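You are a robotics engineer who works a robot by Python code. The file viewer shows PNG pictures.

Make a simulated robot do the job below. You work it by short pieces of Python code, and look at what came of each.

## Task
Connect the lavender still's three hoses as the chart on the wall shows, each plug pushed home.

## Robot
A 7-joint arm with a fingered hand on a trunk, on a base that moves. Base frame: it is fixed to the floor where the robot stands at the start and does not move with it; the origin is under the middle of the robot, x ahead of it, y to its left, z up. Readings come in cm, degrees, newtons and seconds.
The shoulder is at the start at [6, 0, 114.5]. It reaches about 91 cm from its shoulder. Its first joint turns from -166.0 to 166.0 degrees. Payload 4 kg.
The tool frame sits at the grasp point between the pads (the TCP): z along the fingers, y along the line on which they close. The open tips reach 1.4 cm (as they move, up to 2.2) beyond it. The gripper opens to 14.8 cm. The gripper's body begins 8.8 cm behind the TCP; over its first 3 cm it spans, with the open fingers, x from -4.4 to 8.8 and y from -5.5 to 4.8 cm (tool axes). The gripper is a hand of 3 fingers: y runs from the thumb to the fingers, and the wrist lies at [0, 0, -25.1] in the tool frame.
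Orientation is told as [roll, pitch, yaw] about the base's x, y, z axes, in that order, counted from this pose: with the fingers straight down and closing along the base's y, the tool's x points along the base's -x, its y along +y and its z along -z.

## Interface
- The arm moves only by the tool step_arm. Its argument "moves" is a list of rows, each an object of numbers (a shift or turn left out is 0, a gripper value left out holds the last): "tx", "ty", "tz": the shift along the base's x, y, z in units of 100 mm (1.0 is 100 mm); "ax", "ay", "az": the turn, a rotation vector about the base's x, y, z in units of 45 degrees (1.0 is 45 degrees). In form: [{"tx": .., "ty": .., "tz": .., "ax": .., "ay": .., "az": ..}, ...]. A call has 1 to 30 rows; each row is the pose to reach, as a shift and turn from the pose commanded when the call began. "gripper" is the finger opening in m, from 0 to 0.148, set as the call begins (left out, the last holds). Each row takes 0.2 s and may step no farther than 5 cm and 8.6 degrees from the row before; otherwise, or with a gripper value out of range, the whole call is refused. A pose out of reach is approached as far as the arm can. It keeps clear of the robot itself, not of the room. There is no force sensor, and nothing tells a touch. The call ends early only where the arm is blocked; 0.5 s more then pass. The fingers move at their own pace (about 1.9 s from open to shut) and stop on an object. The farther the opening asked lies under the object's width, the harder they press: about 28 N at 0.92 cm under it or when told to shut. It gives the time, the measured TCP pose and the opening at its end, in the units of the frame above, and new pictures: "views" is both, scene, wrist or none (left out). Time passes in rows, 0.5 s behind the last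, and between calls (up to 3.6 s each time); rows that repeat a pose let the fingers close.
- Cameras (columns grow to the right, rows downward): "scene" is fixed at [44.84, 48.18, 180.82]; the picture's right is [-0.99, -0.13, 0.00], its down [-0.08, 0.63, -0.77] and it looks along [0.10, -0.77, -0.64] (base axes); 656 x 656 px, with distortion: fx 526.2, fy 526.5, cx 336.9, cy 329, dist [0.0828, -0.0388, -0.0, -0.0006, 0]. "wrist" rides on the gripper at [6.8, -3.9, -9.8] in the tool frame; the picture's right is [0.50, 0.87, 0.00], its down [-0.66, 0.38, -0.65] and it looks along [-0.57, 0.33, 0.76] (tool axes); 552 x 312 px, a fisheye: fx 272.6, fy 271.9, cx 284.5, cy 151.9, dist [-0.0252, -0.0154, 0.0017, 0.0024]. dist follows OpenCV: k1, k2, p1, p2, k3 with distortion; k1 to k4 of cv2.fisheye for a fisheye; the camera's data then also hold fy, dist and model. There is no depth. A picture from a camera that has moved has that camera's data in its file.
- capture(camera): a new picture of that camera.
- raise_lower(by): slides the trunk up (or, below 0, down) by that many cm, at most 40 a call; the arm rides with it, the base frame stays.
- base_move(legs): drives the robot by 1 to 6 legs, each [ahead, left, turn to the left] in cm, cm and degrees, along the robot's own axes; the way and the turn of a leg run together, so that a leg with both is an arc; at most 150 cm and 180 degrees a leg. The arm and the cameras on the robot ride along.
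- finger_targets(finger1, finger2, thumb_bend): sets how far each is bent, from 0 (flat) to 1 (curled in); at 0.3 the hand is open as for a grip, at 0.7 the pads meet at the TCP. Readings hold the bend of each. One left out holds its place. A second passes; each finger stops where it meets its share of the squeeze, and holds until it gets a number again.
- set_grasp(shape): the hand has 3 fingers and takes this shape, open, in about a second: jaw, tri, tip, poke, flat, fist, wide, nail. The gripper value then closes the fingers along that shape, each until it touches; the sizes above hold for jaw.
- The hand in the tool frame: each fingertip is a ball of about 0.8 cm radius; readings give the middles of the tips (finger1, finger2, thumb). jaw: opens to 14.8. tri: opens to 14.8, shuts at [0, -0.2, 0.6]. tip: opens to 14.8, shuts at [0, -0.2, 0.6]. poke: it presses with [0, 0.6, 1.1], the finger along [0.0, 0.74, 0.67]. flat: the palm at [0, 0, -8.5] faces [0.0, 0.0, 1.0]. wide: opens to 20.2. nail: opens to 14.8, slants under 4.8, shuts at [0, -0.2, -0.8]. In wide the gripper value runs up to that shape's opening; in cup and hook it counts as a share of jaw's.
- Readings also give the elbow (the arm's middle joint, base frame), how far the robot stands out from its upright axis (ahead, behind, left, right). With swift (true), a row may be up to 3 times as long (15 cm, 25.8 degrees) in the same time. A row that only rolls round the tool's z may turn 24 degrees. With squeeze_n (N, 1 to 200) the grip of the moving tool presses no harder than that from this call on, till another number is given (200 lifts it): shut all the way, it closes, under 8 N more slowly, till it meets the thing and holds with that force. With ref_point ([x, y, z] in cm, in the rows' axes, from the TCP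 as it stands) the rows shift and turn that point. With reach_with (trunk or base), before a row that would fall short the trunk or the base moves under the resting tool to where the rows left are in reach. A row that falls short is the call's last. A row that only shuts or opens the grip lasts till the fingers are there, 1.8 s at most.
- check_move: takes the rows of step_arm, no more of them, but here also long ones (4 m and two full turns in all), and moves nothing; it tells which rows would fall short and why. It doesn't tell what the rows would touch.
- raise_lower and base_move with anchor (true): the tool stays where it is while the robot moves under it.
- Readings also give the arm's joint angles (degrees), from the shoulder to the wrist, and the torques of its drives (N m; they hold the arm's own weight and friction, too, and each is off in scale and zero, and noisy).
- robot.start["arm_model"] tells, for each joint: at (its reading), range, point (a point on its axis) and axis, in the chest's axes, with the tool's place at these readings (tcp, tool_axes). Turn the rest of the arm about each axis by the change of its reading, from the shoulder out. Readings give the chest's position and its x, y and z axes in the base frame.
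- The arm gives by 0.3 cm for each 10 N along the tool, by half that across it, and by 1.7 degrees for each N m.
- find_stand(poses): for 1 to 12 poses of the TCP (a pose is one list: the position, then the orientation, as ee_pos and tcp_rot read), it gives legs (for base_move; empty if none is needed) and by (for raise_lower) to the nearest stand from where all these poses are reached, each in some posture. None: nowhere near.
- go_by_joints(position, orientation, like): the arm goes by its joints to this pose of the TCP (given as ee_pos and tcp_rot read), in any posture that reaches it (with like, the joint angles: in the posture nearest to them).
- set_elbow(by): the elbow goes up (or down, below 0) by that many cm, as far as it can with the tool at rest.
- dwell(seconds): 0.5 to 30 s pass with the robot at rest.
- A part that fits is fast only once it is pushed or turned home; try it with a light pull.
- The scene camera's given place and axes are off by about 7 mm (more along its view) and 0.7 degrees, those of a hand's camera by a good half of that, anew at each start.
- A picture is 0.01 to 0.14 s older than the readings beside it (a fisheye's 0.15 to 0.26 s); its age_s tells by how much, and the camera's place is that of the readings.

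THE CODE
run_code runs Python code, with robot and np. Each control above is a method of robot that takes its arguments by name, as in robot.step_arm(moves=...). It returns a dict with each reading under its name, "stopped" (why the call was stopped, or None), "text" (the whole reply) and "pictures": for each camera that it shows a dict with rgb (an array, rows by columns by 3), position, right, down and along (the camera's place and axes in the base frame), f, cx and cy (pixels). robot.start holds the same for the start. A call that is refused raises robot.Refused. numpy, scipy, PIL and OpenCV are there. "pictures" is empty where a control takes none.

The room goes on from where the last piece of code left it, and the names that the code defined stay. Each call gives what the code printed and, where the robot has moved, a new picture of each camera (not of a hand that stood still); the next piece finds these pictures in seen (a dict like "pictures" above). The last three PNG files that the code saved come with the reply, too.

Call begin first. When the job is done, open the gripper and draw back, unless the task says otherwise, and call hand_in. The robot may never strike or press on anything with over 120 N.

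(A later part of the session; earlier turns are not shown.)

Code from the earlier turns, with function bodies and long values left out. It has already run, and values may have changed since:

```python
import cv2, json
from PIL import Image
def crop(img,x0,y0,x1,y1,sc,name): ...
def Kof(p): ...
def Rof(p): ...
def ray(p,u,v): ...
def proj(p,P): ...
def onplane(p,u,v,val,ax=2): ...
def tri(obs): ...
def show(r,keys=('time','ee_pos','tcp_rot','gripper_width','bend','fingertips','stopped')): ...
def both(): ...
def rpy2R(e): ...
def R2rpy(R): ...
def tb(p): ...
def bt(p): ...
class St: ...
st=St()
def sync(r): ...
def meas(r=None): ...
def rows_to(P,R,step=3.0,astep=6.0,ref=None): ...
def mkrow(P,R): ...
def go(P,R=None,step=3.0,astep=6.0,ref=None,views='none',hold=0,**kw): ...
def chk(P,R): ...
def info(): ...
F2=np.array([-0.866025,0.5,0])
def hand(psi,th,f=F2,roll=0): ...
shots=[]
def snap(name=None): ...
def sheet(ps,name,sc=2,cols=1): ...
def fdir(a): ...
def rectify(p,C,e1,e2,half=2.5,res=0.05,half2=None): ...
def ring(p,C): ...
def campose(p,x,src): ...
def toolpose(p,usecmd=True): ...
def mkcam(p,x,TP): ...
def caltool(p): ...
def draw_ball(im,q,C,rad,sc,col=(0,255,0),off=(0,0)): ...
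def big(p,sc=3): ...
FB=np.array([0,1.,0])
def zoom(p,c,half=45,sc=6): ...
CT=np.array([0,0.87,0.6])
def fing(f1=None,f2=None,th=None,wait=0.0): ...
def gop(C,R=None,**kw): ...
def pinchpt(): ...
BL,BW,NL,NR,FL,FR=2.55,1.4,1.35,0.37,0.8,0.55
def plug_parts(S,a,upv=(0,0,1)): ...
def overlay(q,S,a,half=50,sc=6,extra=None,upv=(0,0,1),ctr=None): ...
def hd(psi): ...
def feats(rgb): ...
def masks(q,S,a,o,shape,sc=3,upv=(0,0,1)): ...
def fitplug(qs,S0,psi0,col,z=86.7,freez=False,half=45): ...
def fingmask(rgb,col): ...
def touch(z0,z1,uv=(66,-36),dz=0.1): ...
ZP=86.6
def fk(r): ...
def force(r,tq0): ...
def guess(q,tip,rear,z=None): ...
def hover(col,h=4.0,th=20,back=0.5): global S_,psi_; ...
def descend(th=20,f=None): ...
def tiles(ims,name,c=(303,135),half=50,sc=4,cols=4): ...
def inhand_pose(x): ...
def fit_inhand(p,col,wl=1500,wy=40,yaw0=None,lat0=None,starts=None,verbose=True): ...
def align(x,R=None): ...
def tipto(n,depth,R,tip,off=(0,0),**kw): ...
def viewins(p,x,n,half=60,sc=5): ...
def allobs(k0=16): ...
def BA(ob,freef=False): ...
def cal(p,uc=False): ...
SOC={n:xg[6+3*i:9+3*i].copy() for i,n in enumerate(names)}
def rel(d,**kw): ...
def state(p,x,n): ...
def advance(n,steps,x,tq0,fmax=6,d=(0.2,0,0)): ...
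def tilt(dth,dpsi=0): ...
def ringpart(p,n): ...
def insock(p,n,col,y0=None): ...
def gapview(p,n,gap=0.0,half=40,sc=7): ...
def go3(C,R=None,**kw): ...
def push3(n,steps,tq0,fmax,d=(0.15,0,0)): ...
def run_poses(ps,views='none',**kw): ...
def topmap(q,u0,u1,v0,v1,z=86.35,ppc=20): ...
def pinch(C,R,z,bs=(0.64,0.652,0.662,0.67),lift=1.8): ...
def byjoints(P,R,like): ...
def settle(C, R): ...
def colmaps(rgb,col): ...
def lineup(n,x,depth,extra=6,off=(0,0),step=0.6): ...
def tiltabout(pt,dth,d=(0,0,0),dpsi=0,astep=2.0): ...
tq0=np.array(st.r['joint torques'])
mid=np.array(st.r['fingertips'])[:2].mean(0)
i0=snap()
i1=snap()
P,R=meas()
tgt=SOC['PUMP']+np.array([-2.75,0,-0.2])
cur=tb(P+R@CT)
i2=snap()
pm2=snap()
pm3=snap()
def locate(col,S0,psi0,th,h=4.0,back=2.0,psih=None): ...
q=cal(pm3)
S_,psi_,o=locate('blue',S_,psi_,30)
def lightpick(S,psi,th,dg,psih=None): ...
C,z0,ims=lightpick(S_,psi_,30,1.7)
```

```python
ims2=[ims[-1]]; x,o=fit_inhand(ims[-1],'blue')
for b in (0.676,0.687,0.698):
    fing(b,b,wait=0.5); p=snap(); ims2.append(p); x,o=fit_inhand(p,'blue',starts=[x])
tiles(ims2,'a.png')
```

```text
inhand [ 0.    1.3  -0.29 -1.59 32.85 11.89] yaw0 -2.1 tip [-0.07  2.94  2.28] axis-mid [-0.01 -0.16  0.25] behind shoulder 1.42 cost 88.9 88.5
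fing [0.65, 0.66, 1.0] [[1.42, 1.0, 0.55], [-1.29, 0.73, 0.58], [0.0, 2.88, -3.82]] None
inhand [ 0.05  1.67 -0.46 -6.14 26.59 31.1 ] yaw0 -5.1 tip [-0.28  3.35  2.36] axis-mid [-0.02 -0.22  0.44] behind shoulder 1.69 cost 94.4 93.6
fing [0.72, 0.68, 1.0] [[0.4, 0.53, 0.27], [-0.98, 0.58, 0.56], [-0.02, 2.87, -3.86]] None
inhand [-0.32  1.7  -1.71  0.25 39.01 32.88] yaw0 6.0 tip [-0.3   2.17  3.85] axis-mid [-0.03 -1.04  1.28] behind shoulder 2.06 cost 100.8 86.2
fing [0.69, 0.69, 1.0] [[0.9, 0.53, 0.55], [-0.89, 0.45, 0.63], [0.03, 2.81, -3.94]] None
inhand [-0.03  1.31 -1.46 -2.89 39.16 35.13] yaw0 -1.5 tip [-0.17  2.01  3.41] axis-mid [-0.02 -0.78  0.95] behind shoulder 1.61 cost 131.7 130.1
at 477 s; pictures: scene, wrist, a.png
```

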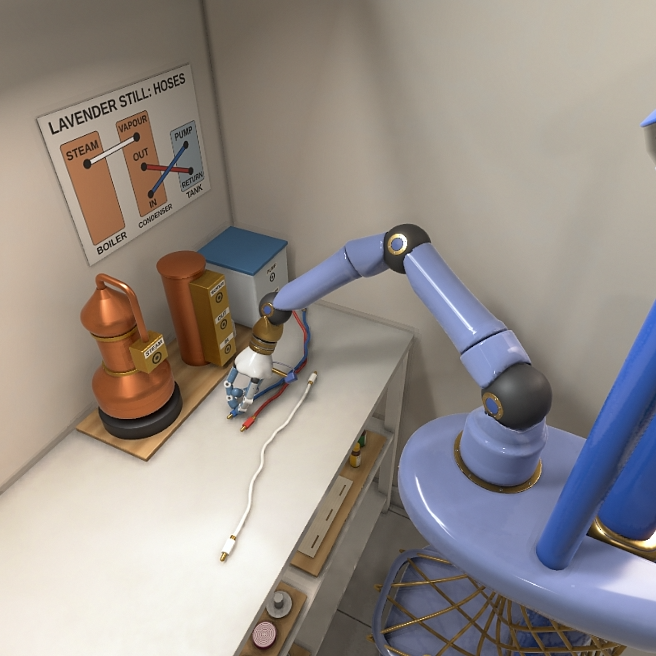

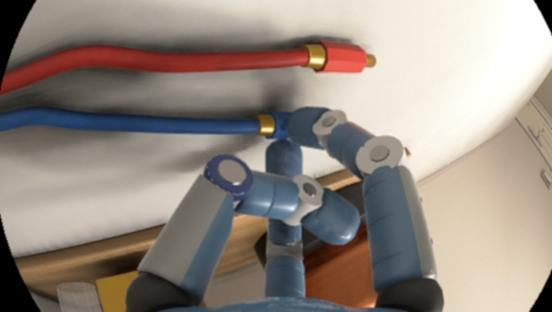

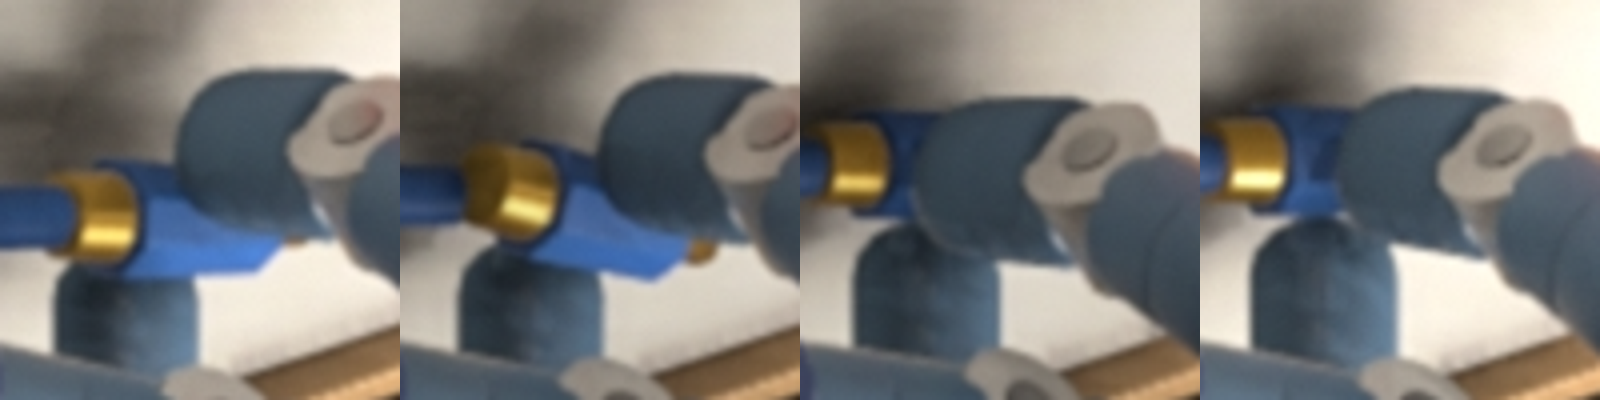

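```python
fing(0.6,0.6); S_,psi_,o=locate('blue',S_,psi_,30)
C,z0,ims=lightpick(S_,psi_,30,1.6)
for P,psi in [((84,2,88.6),85),((84.5,10,88.6),88),((85,19,88.6),90)]:
    gop(P,hand(psi,30,FB),step=0.7,astep=3); ims.append(snap()); print(st.r['fingertips'])
tiles(ims,'a.png')
```

```text
fing [0.6, 0.6, 1.0] [[2.34, 1.34, 0.66], [-2.26, 1.32, 0.65], [0.03, 2.81, -3.94]] None
plug [84.36 -4.06 86.6 ] 74.1956997119778 q [37.3, 60.7, 43.9, 85.5, -11.7, 38.8, -74.5] err [-0.14  0.03 -0.16]
fing [0.63, 0.63, 1.0] [[1.78, 1.03, 0.59], [-1.74, 1.01, 0.67], [0.01, 2.77, -3.76]] None
[(87.3, -0.5), (87.23, -0.5), (87.16, -0.5), (87.09, -0.8), (87.02, 1.0), (86.95, 2.1), (86.88, 2.6)] 86.9654351131108
fing [0.66, 0.66, 1.0] [[1.37, 0.77, 0.52], [-1.45, 0.83, 0.57], [0.01, 2.77, -3.76]] None
fing [0.66, 0.67, 1.0] [[1.37, 0.77, 0.52], [-1.33, 0.76, 0.4], [0.01, 2.77, -3.76]] None
[[0.94, 0.98, 0.81], [-1.75, 1.27, 0.82], [0.01, 2.77, -3.76]]
[[0.94, 0.98, 0.81], [-1.75, 1.37, 0.76], [0.01, 2.77, -3.76]]
[[0.94, 0.98, 0.81], [-1.75, 1.37, 0.76], [0.01, 2.77, -3.76]]
[[0.94, 0.98, 0.81], [-1.75, 1.37, 0.76], [0.01, 2.77, -3.76]]
at 503 s; pictures: scene, wrist, a.png
```

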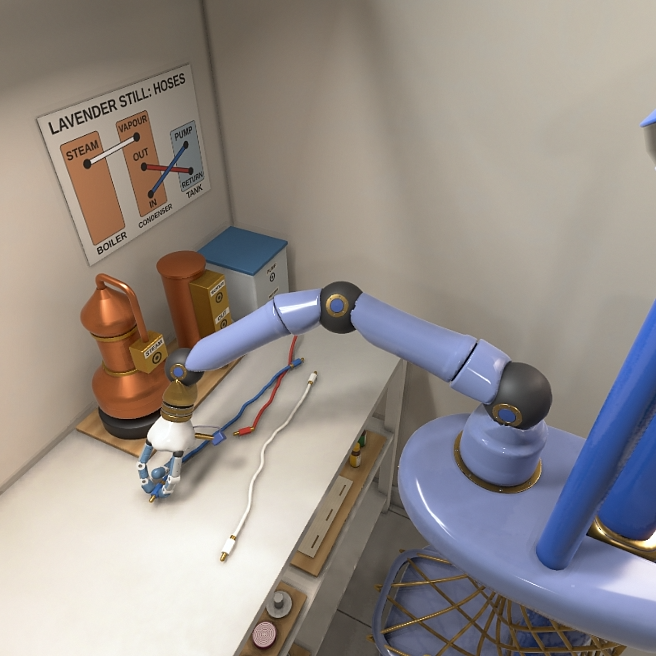

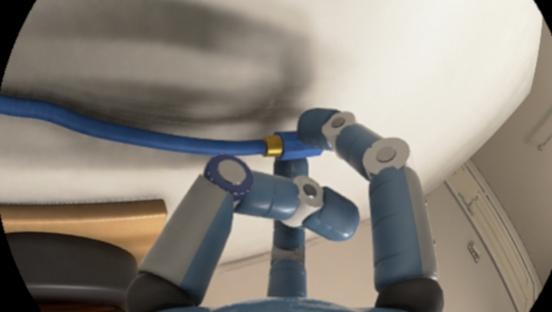

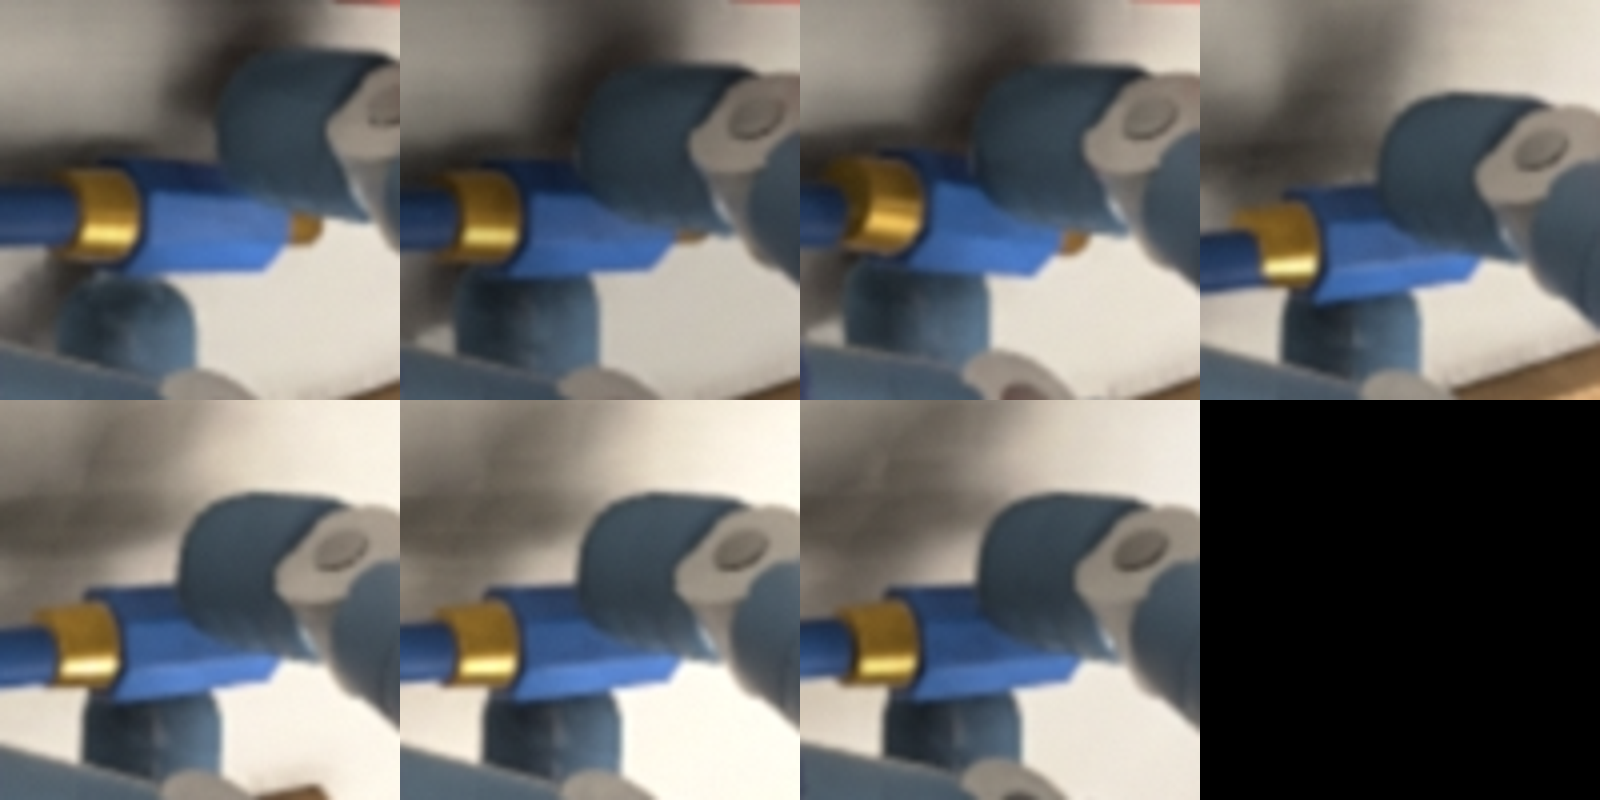

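```python
info(); sc_=robot.capture(camera='scene')['pictures']['scene']; crop(sc_['rgb'],210,290,350,450,7,'a.png')
```

```text
t 502.9 tcp(uvz) [85.03 18.11 88.64] err [ 0.03  0.17 -0.04] aerr [ 0.    0.   -0.15] 
 q [5.3, 72.6, 43.4, 59.8, -15.1, 49.0, -71.6] elbow [ 59.22 -10.54 122.5 ] 
 tips [[0.94, 0.98, 0.81], [-1.75, 1.37, 0.76], [0.01, 2.77, -3.76]] [0.66, 0.62, 1.0] tq [1.07, -18.44, 4.98, -5.0, 0.34, -0.16, -0.13]
at 503 s; pictures: a.png
```

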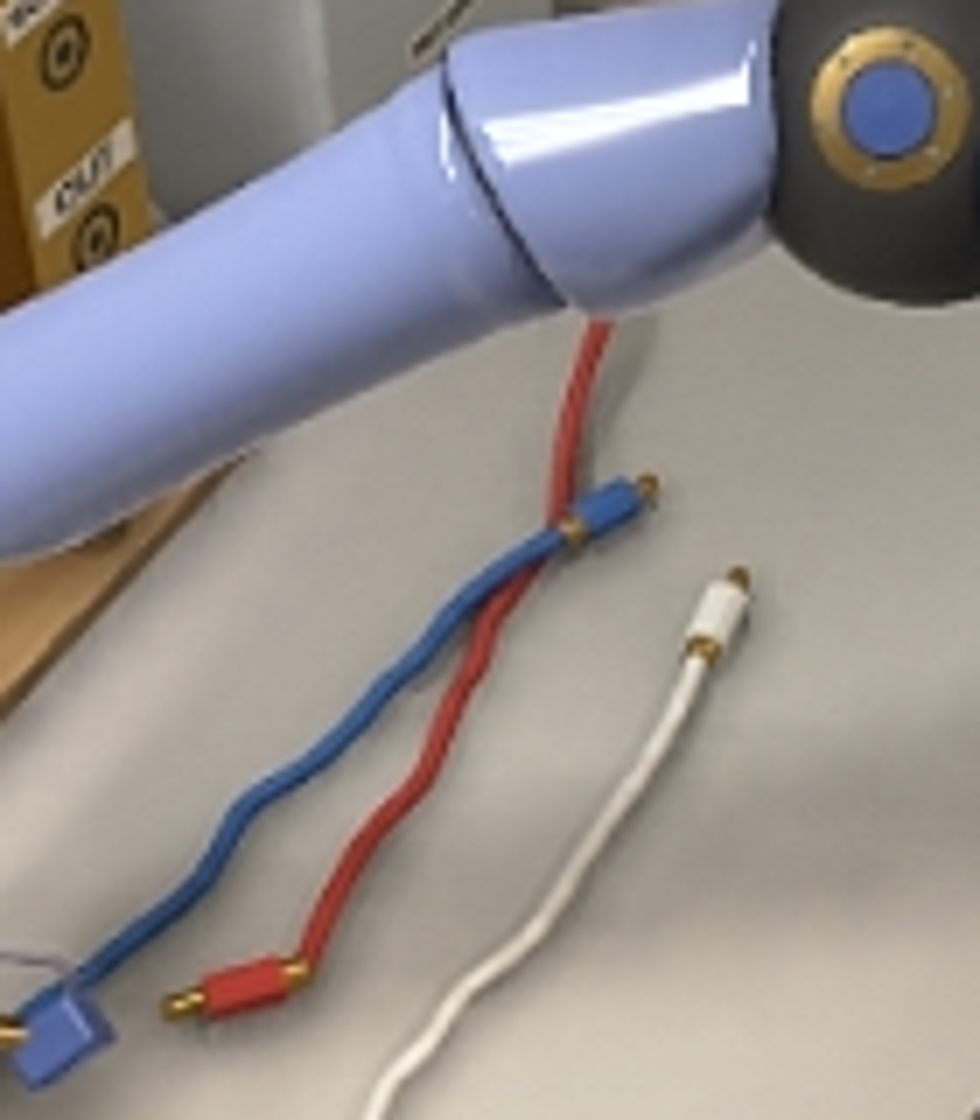

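```python
gop((84.5,27,88.6),hand(88,30,FB),step=0.6,hold=1); info()
gop((84.5,27,87.4),step=0.35,hold=1); fing(0.635,0.635); fing(0.6,0.6); gop((84,26,93),step=1)
gop((78,0,100),hand(30,10,FB)); gop([76,-18,99],hand(0,-5,F2),hold=2); pm=snap(); info()
Image.fromarray(topmap(cal(pm),68,98,-45,15,ppc=18)).save('a.png')
```

```text
t 506.2 tcp(uvz) [84.45 25.99 88.56] err [-0.02  0.04 -0.12] aerr [ 0.5  -0.12 -0.15] 
 q [-4.6, 74.8, 41.7, 52.9, -14.7, 47.7, -64.5] elbow [ 58.99  -4.49 121.23] 
 tips [[0.94, 0.98, 0.81], [-1.75, 1.37, 0.76], [0.01, 2.77, -3.76]] [0.66, 0.62, 1.0] tq [1.26, -20.09, 4.57, -4.83, 0.34, -0.37, -0.08]
fing [0.63, 0.63, 1.0] [[1.78, 1.07, 0.66], [-1.93, 1.08, 0.65], [0.01, 2.77, -3.76]] None
fing [0.6, 0.6, 1.0] [[2.26, 1.37, 0.57], [-2.29, 1.28, 0.51], [0.01, 2.77, -3.76]] None
t 515.5 tcp(uvz) [ 75.54 -18.76  99.51] err [-0.08 -0.01 -0.13] aerr [-0.06 -0.11  0.04] 
 q [24.9, 39.3, 22.1, 86.5, -16.4, 62.3, -58.3] elbow [ 48.33 -18.54 138.78] 
 tips [[2.26, 1.37, 0.57], [-2.29, 1.28, 0.51], [0.01, 2.77, -3.76]] [0.6, 0.6, 1.0] tq [0.98, -15.0, 1.78, -6.3, -0.11, 0.06, -0.09]
at 516 s; pictures: scene, wrist, a.png
```

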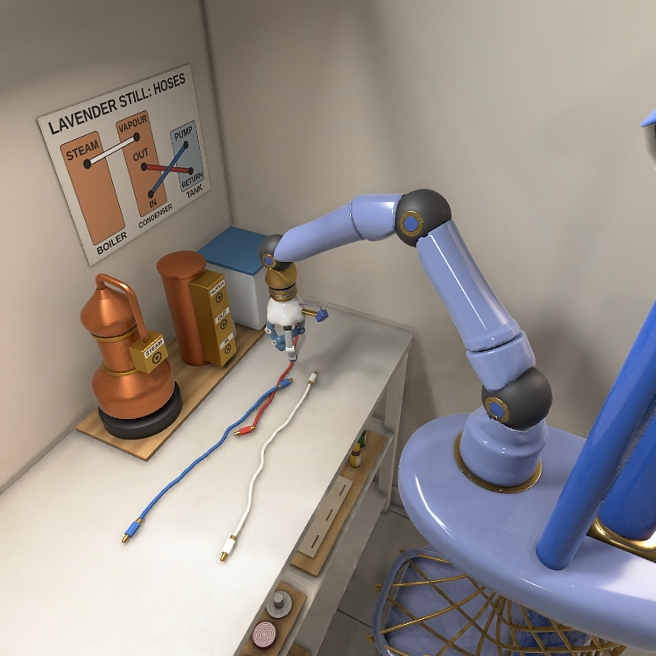

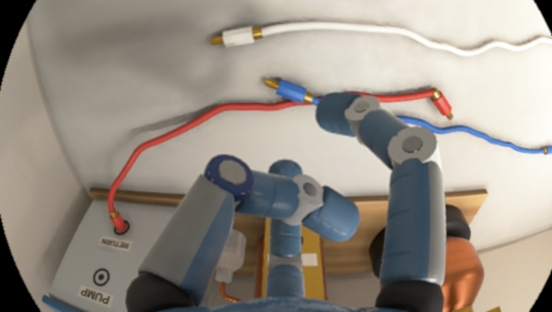

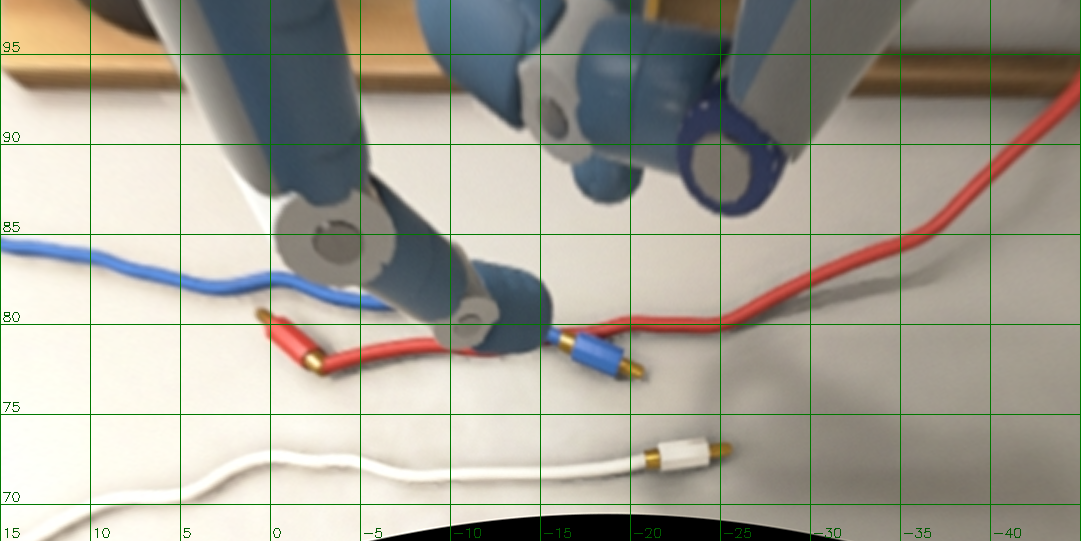

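```python
fing(0.68,0.68); gop([77,-24.6,93],hand(0,10,FB)); gop([77,-24.6,88],step=0.8); gop([77,-24.6,87.2],step=0.3,hold=1); i0=snap()
gop([85,-24,87.2],step=0.5,hold=1); i1=snap(); gop([84,-24,88.5],step=0.5); gop([83,-24,93],step=1.5); fing(0.6,0.6)
gop([76,-18,99],hand(0,-5,F2),hold=2); pm=snap()
Image.fromarray(topmap(cal(pm),68,98,-45,15,ppc=18)).save('a.png'); sheet([i0,i1],'b.png',sc=1,cols=2)
```

```text
fing [0.68, 0.68, 1.0] [[0.94, 0.58, 0.63], [-0.99, 0.66, 0.6], [0.01, 2.77, -3.76]] None
fing [0.6, 0.6, 1.0] [[2.31, 1.39, 0.6], [-2.39, 1.34, 0.53], [0.06, 2.77, -3.88]] None
at 533 s; pictures: scene, wrist, a.png, b.png
```

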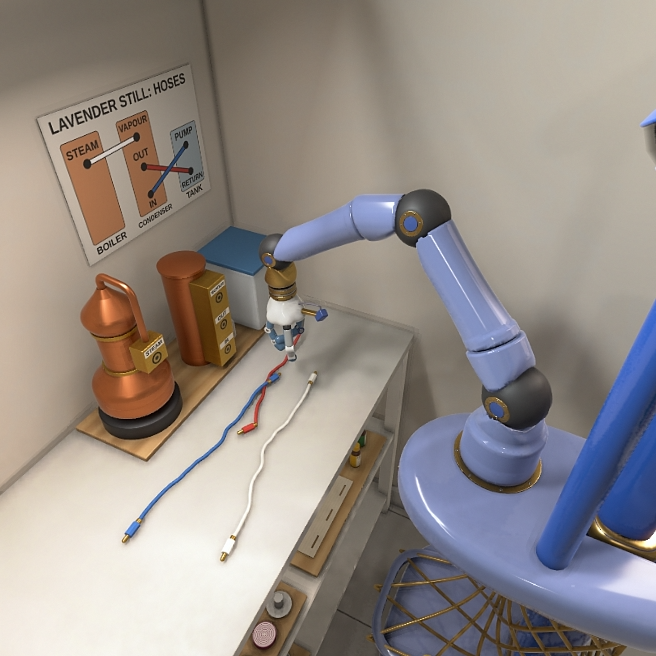

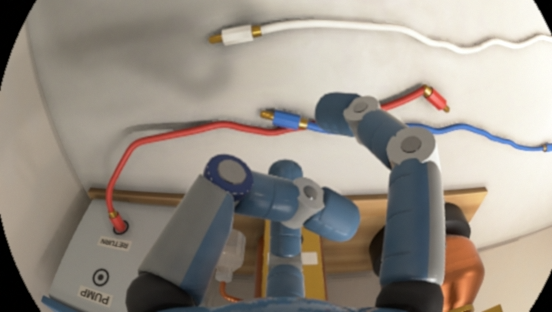

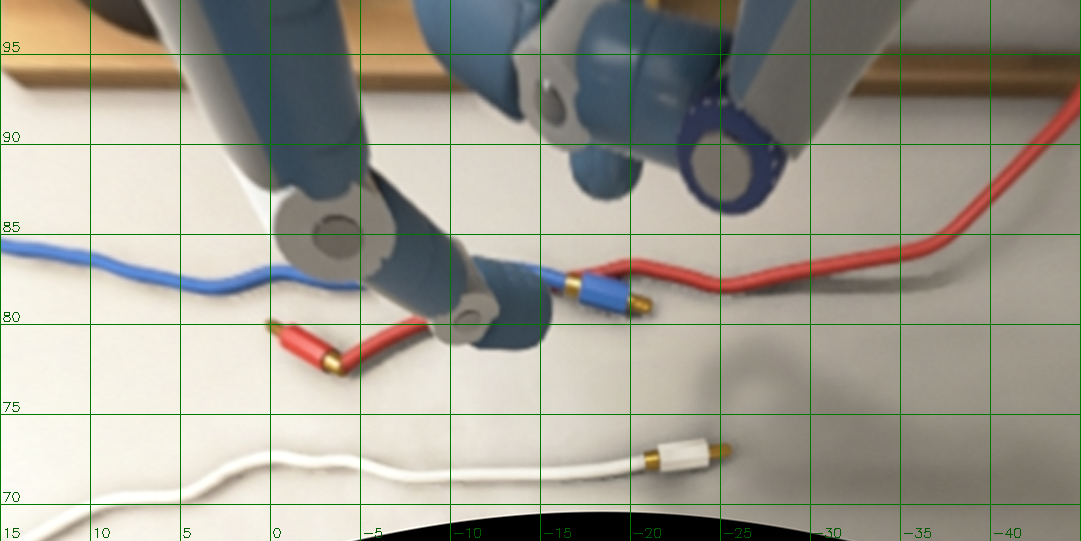

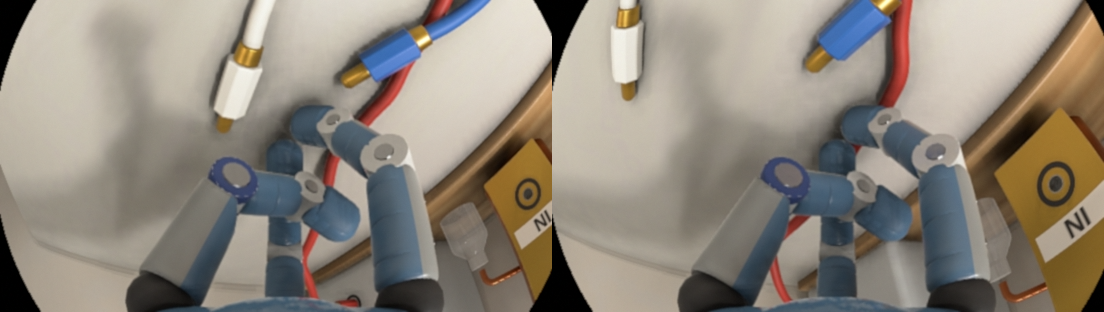

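```python
gop((78,5,100),hand(45,20,FB)); gop((83,24,95),hand(85,30,FB))
S_,psi_,o=locate('blue',np.array([84.8,29,ZP]),88,30); Image.fromarray(o).save('b.png')
C,z0,ims=lightpick(S_,psi_,30,1.6); tiles(ims,'a.png'); x,o=fit_inhand(ims[-1],'blue')
```

```text
plug [84.96 28.75 86.6 ] 93.16174354095875 q [-5.6, 72.9, 40.2, 51.5, -12.5, 50.0, -64.9] err [-0.07  0.1  -0.06]
fing [0.63, 0.63, 1.0] [[1.73, 1.12, 0.56], [-1.78, 0.98, 0.61], [0.05, 2.88, -3.83]] None
[(87.3, 0.3), (87.23, 0.1), (87.16, 0.1), (87.09, -0.1), (87.02, 1.3), (86.95, 2.4), (86.88, 3.8)] 87.00779547647389
fing [0.66, 0.65, 1.0] [[1.46, 0.68, 0.47], [-1.47, 0.92, 0.65], [0.05, 2.88, -3.83]] None
fing [0.66, 0.67, 1.0] [[1.49, 0.78, 0.59], [-1.28, 0.65, 0.46], [0.05, 2.88, -3.83]] None
[[1.21, 0.74, 0.72], [-1.57, 0.83, 0.67], [0.05, 2.88, -3.83]]
inhand [ -0.21   1.34  -0.53   2.    28.83 -14.91] yaw0 1.4 tip [-0.12  2.97  2.36] axis-mid [-0.03 -0.19  0.36] behind shoulder 1.37 cost 80.1 78.3
at 554 s; pictures: scene, wrist, b.png, a.png
```

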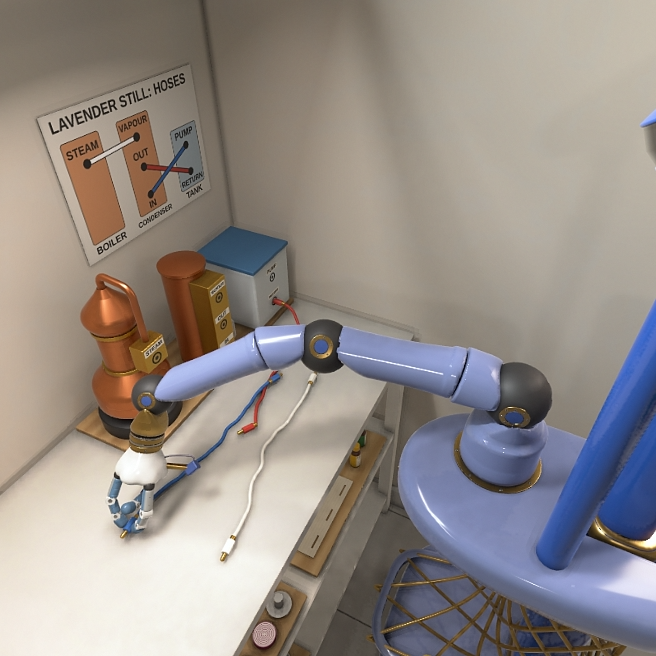

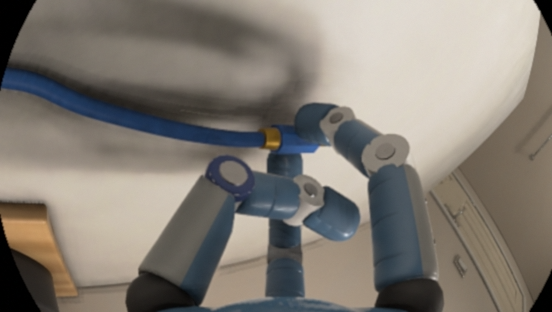

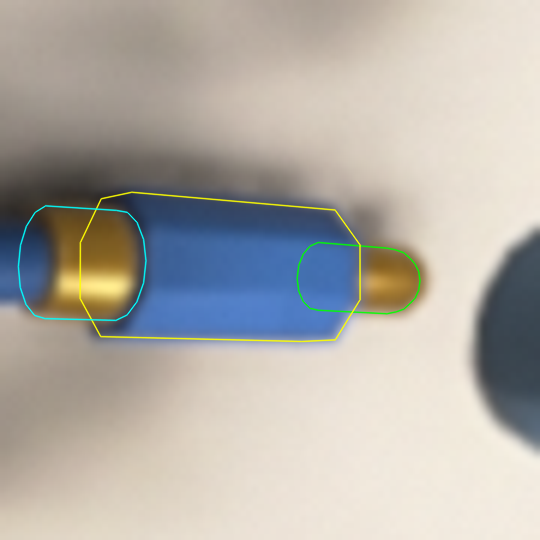

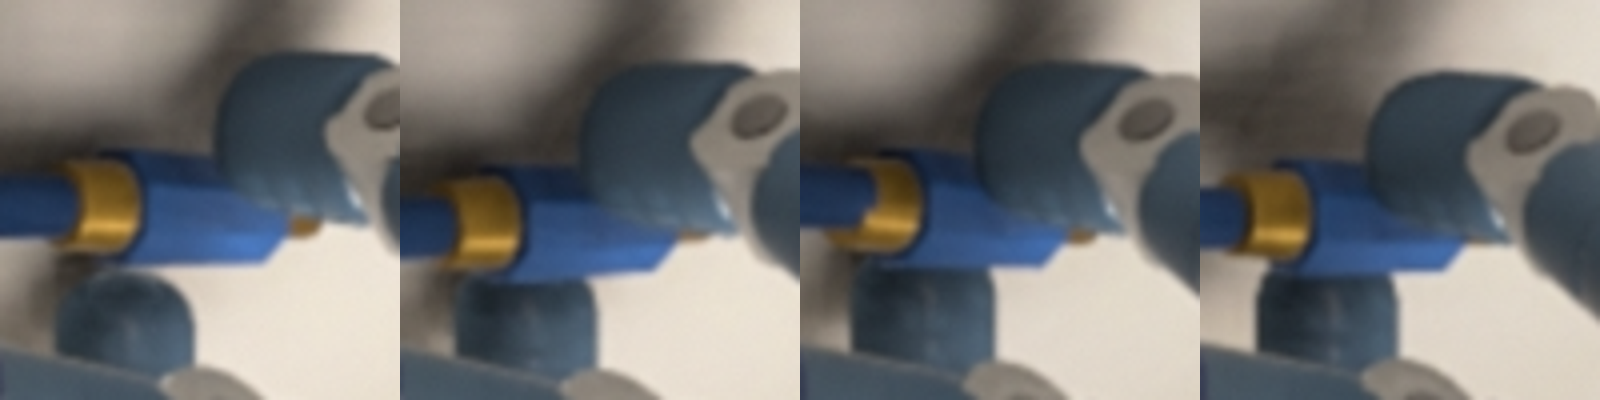

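```python
scs=[];ims=[]
for P,psi,th in [((83,22,100),80,35),((81,12,111),60,45),((80,1,122),35,55),((79,-10,132),10,65),((78,-14,139),0,70)]:
    gop(P,hand(psi,th,FB),step=1.8,astep=4,views='both'); scs.append(st.r['pictures']['scene']['rgb']); ims.append(st.r['pictures']['wrist']); print(st.r['fingertips'][:2],st.r['joint angles'],tb(st.r['elbow']))
tiles(ims,'a.png',cols=5,sc=3); Image.fromarray(np.hstack([i[100:560,100:400] for i in scs])).save('b.png')
```

```text
[[1.21, 0.74, 0.72], [-1.38, 0.91, 0.83]] [8.7, 56.6, 45.9, 74.9, -8.4, 41.4, -59.1] [ 55.57 -11.63 131.63]
[[1.21, 0.74, 0.72], [-1.38, 0.91, 0.83]] [35.9, 37.7, 59.2, 100.9, 5.1, 26.2, -55.7] [ 45.66 -20.17 140.62]
[[1.21, 0.74, 0.72], [-1.38, 0.91, 0.83]] [75.0, 22.2, 86.0, 114.8, 21.0, 15.7, -52.2] [ 32.75 -21.35 146.14]
[[1.21, 0.74, 0.72], [-1.38, 0.91, 0.83]] [133.3, 14.8, 133.5, 118.0, 20.6, 9.1, -33.6] [ 23.86 -15.81 148.08]
[[1.21, 0.74, 0.72], [-1.51, 0.77, 0.83]] [146.4, 17.9, 147.3, 113.8, -28.3, 11.8, 19.6] [ 20.88 -15.57 148.05]
at 565 s; pictures: scene, wrist, a.png, b.png
```

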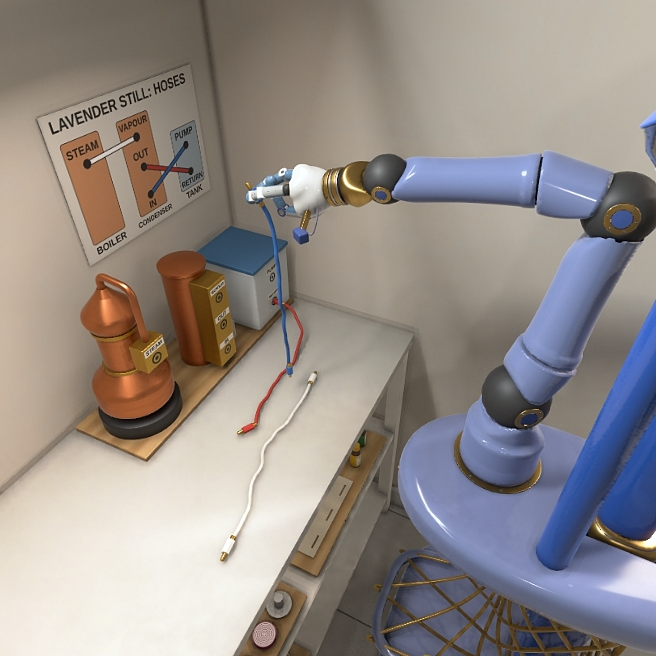

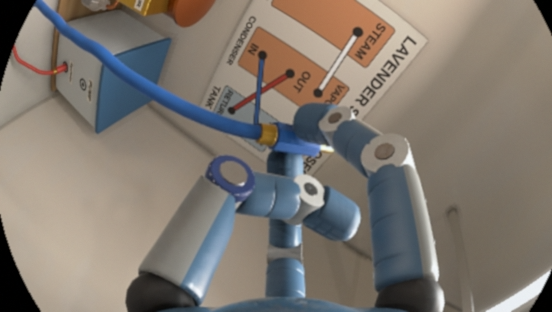

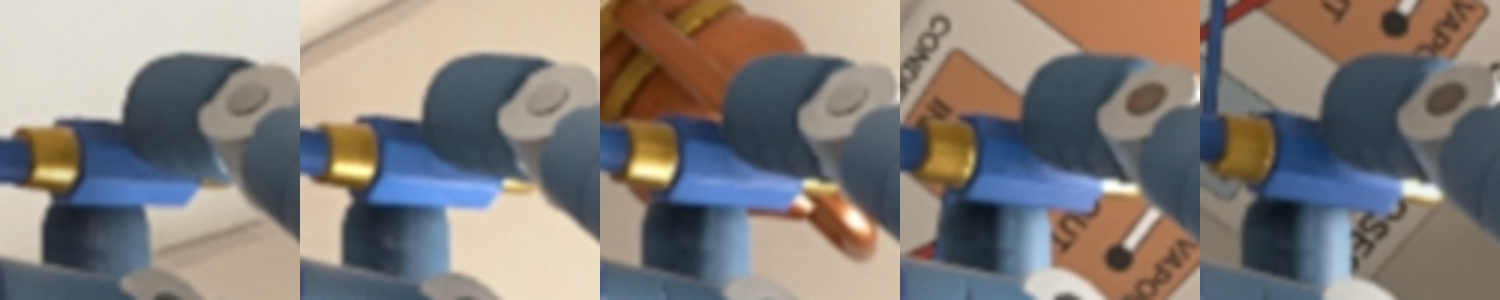

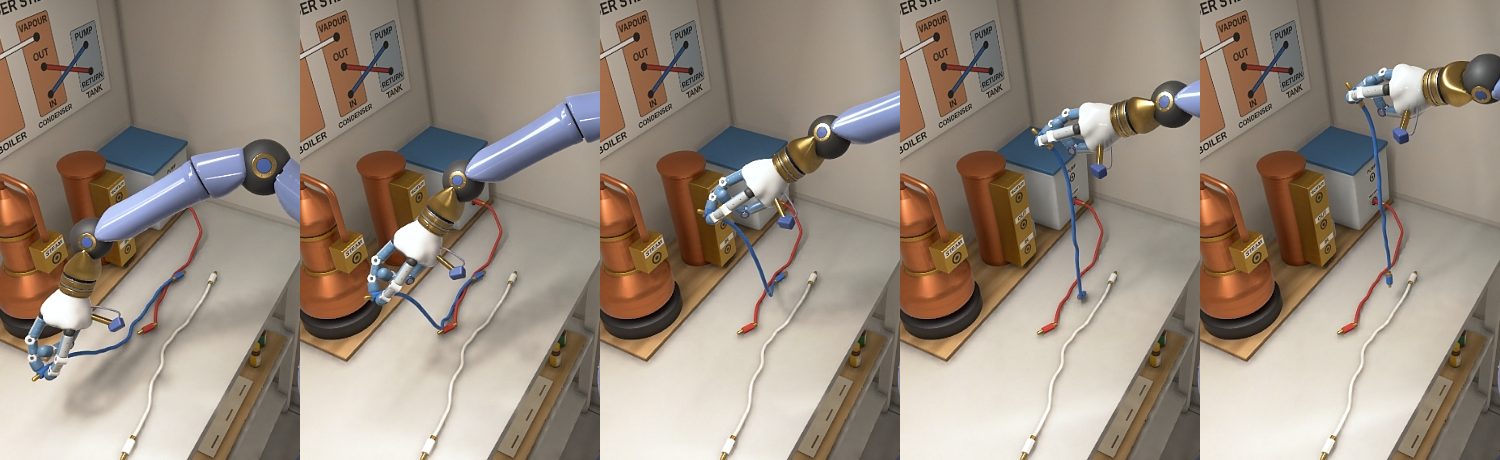

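```python
scs=[];ims=[]
for P,psi,th,stp in [((72.5,-37.5,139),-20,70,1.2),((72.5,-37.5,136),-20,70,0.8),((74,-33,130),-15,65,1.2),((76,-25,122),-5,58,1.5),((77,-17,113),10,50,1.5),((79,-10,104),25,42,1.5),((84,-6,95),20,35,1.2)]:
    gop(P,hand(psi,th,FB),step=stp,astep=4,views='both',hold=1 if P[2]>135 else 0); scs.append(st.r['pictures']['scene']['rgb']); ims.append(st.r['pictures']['wrist']); print(st.r['fingertips'][:2],st.r['joint angles'],tb(st.r['elbow']))
tiles(ims,'a.png',cols=7,sc=2); Image.fromarray(np.hstack([i[100:520,170:400] for i in scs])).save('b.png')
```

```text
[[1.21, 0.74, 0.72], [-1.51, 0.92, 0.79]] [140.5, 26.1, 122.6, 110.0, -46.0, 16.3, 25.8] [ 17.65 -20.7  146.2 ]
[[1.21, 0.74, 0.72], [-1.48, 0.78, 0.77]] [143.4, 23.5, 121.3, 114.8, -47.0, 9.3, 28.0] [ 18.72 -19.16 146.45]
[[1.21, 0.74, 0.72], [-1.5, 0.86, 0.82]] [138.8, 21.2, 118.4, 120.4, -46.3, 6.6, 27.8] [ 20.41 -19.23 146.92]
[[1.21, 0.74, 0.72], [-1.55, 0.82, 0.76]] [122.1, 18.4, 107.1, 126.2, -45.1, 2.9, 25.6] [ 24.05 -19.9  147.35]
[[1.21, 0.74, 0.72], [-1.55, 0.82, 0.76]] [91.7, 24.5, 83.8, 128.2, -49.1, 3.3, 19.0] [ 29.21 -23.99 145.54]
[[1.21, 0.74, 0.72], [-1.55, 0.82, 0.76]] [64.9, 36.6, 65.1, 122.5, -59.7, 8.0, 17.0] [ 38.53 -27.92 141.1 ]
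[[1.21, 0.74, 0.72], [-1.44, 0.86, 0.73]] [24.3, 38.8, 27.5, 111.2, -58.3, 1.9, 31.0] [ 48.4  -17.77 139.32]
at 586 s; pictures: scene, wrist, a.png, b.png
```

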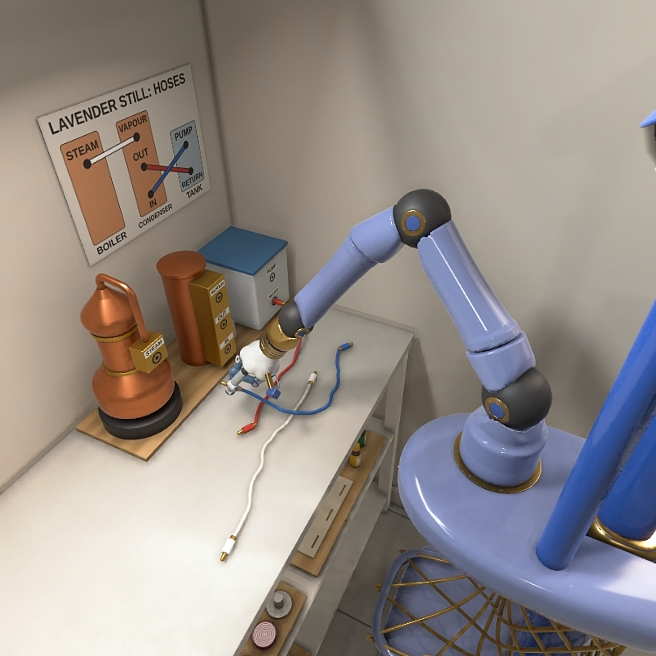

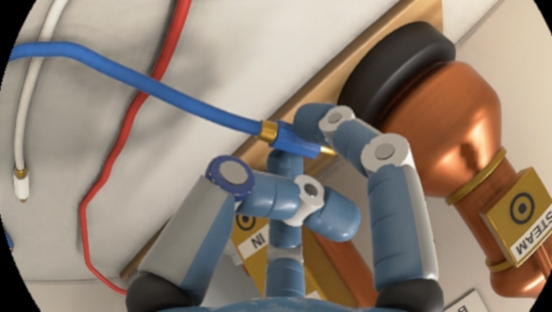

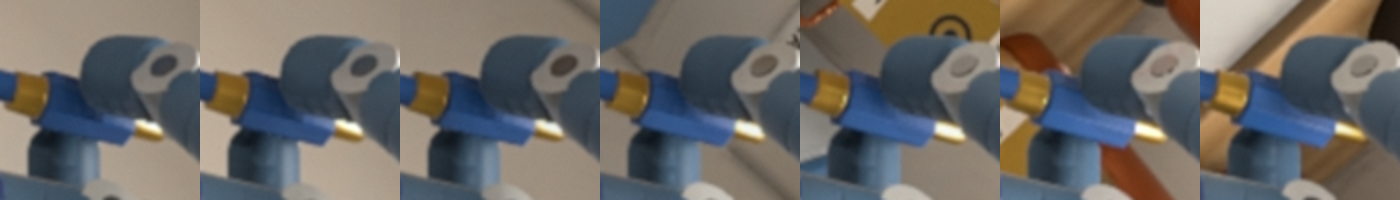

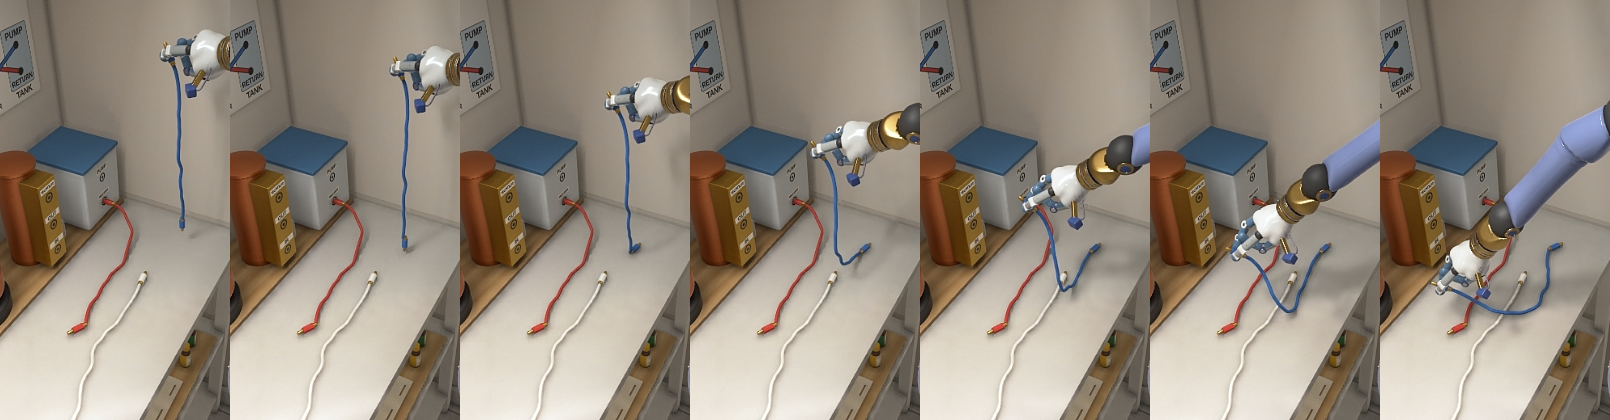

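```python
gop((88,-7,91),hand(10,28,FB),step=0.8,hold=1); p=snap(); XH,o=fit_inhand(p,'blue',starts=[[-0.2,1.3,-0.5,0,1.0,0]])
def edge_overlay(p,lines,sc=2):
    q=cal(p); im=big(p,sc)
    for (u,z),col in zip(lines,[(255,0,0),(0,255,0),(0,0,255)]):
        vs=np.linspace(-50,12,200); uv=proj(q,bt(np.stack([vs*0+u,vs,vs*0+z],1)))
        for a_ in uv[::3]:
            if abs(a_).max()<2000: cv2.circle(im,(int((a_[0]+.5)*sc),int((a_[1]+.5)*sc)),1,col,-1)
    return im
L=[(93.1,85.9),(93.1,87.4)]
Image.fromarray(np.vstack([edge_overlay(p,L),edge_overlay(shots[7],L),edge_overlay(pm,L)])).save('a.png'); Image.fromarray(o).save('b.png')
```

```text
inhand [-0.12  1.13 -0.36  4.51  8.08 -2.52] yaw0 2.5 tip [0.08 3.27 1.31] axis-mid [-0.01 -0.03  0.23] behind shoulder 1.18 cost 256.3 254.6
at 588 s; pictures: scene, wrist, a.png, b.png
```

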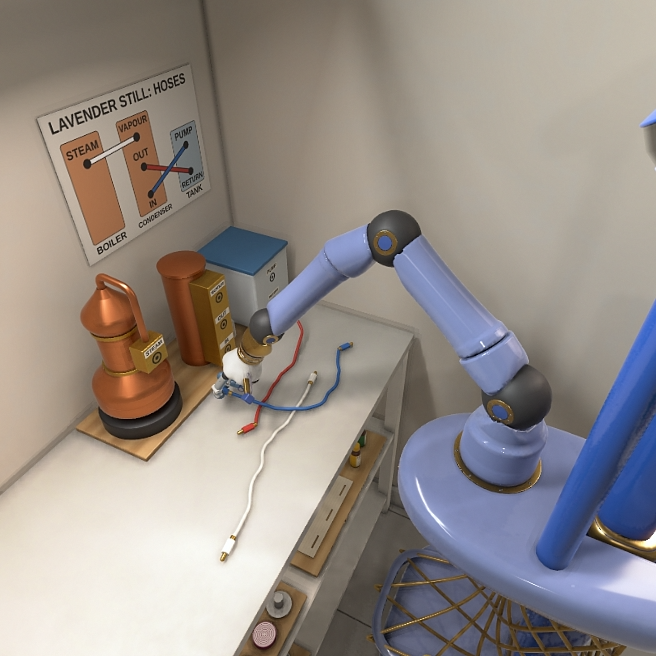

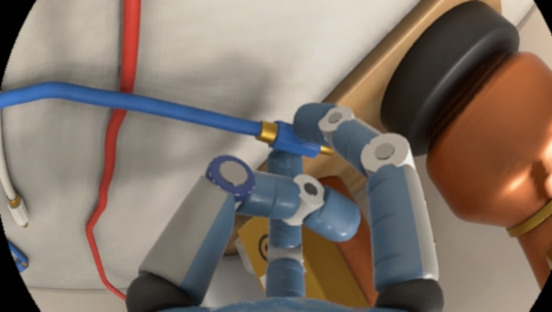

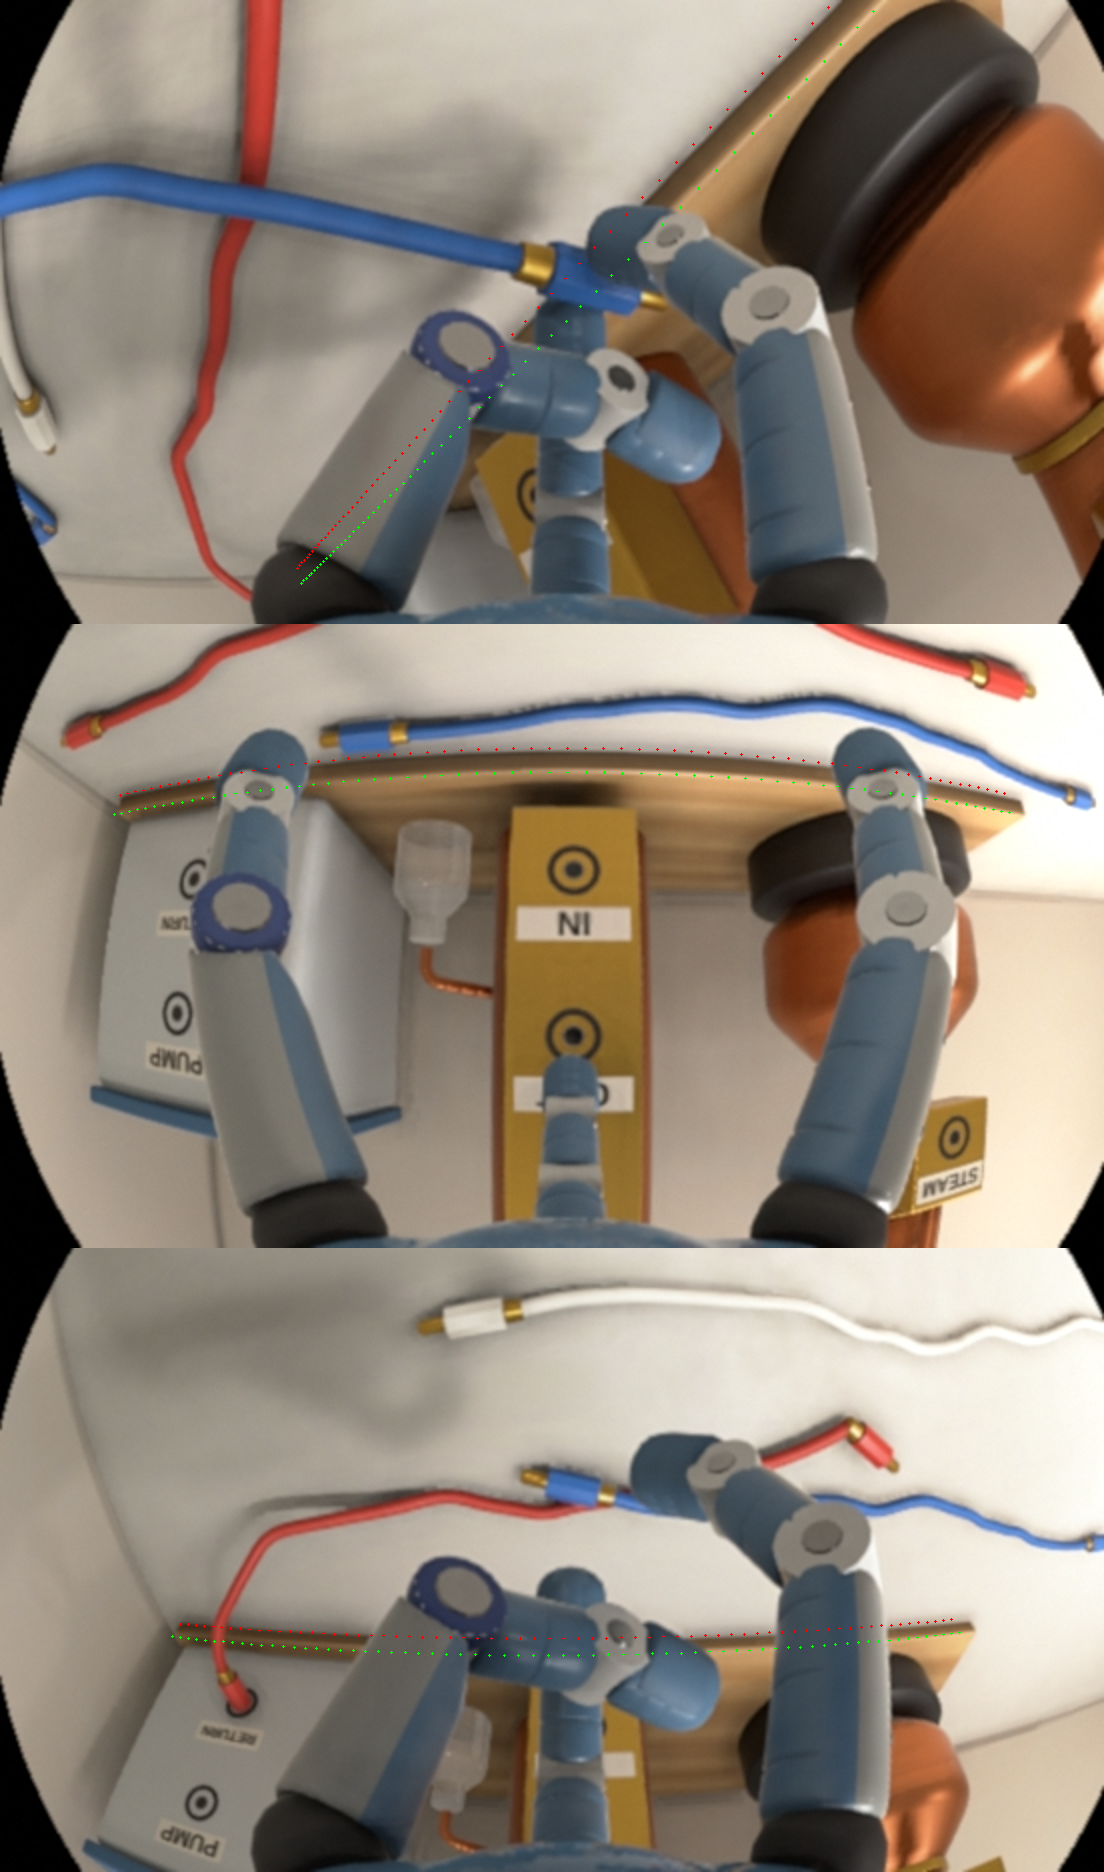

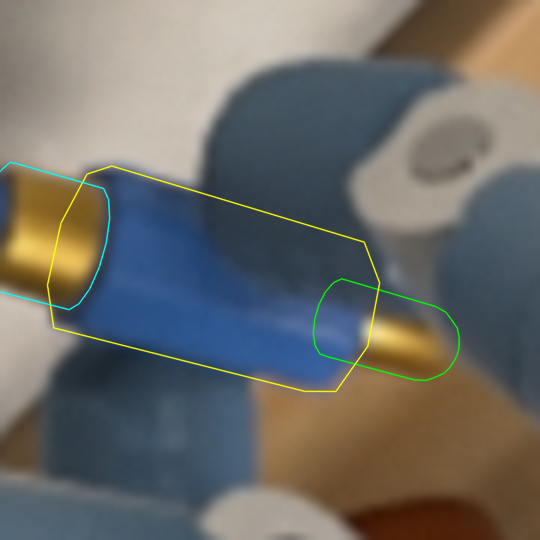

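```python
S,a,upv=inhand_pose(XH); tip=S+NL*a; Rb=hand(5,24,FB)
def tipgo(X,R,tip,**kw): return go(bt(X)-R@tip,R,ref=tip,**kw)
tipgo([94.3,-7,89.0],Rb,tip,step=0.6,astep=3); tipgo([94.3,-7,87.85],Rb,tip,step=0.25,hold=1); i0=snap(); print(pinchpt())
fing(0.635,0.635); i1=snap()
tiles([i0,i1],'a.png',cols=2,sc=6)
```

```text
[91.84 -7.29 87.52]
fing [0.63, 0.63, 1.0] [[1.98, 1.08, 0.66], [-1.82, 1.06, 0.5], [0.05, 2.88, -3.83]] None
at 593 s; pictures: scene, wrist, a.png
```

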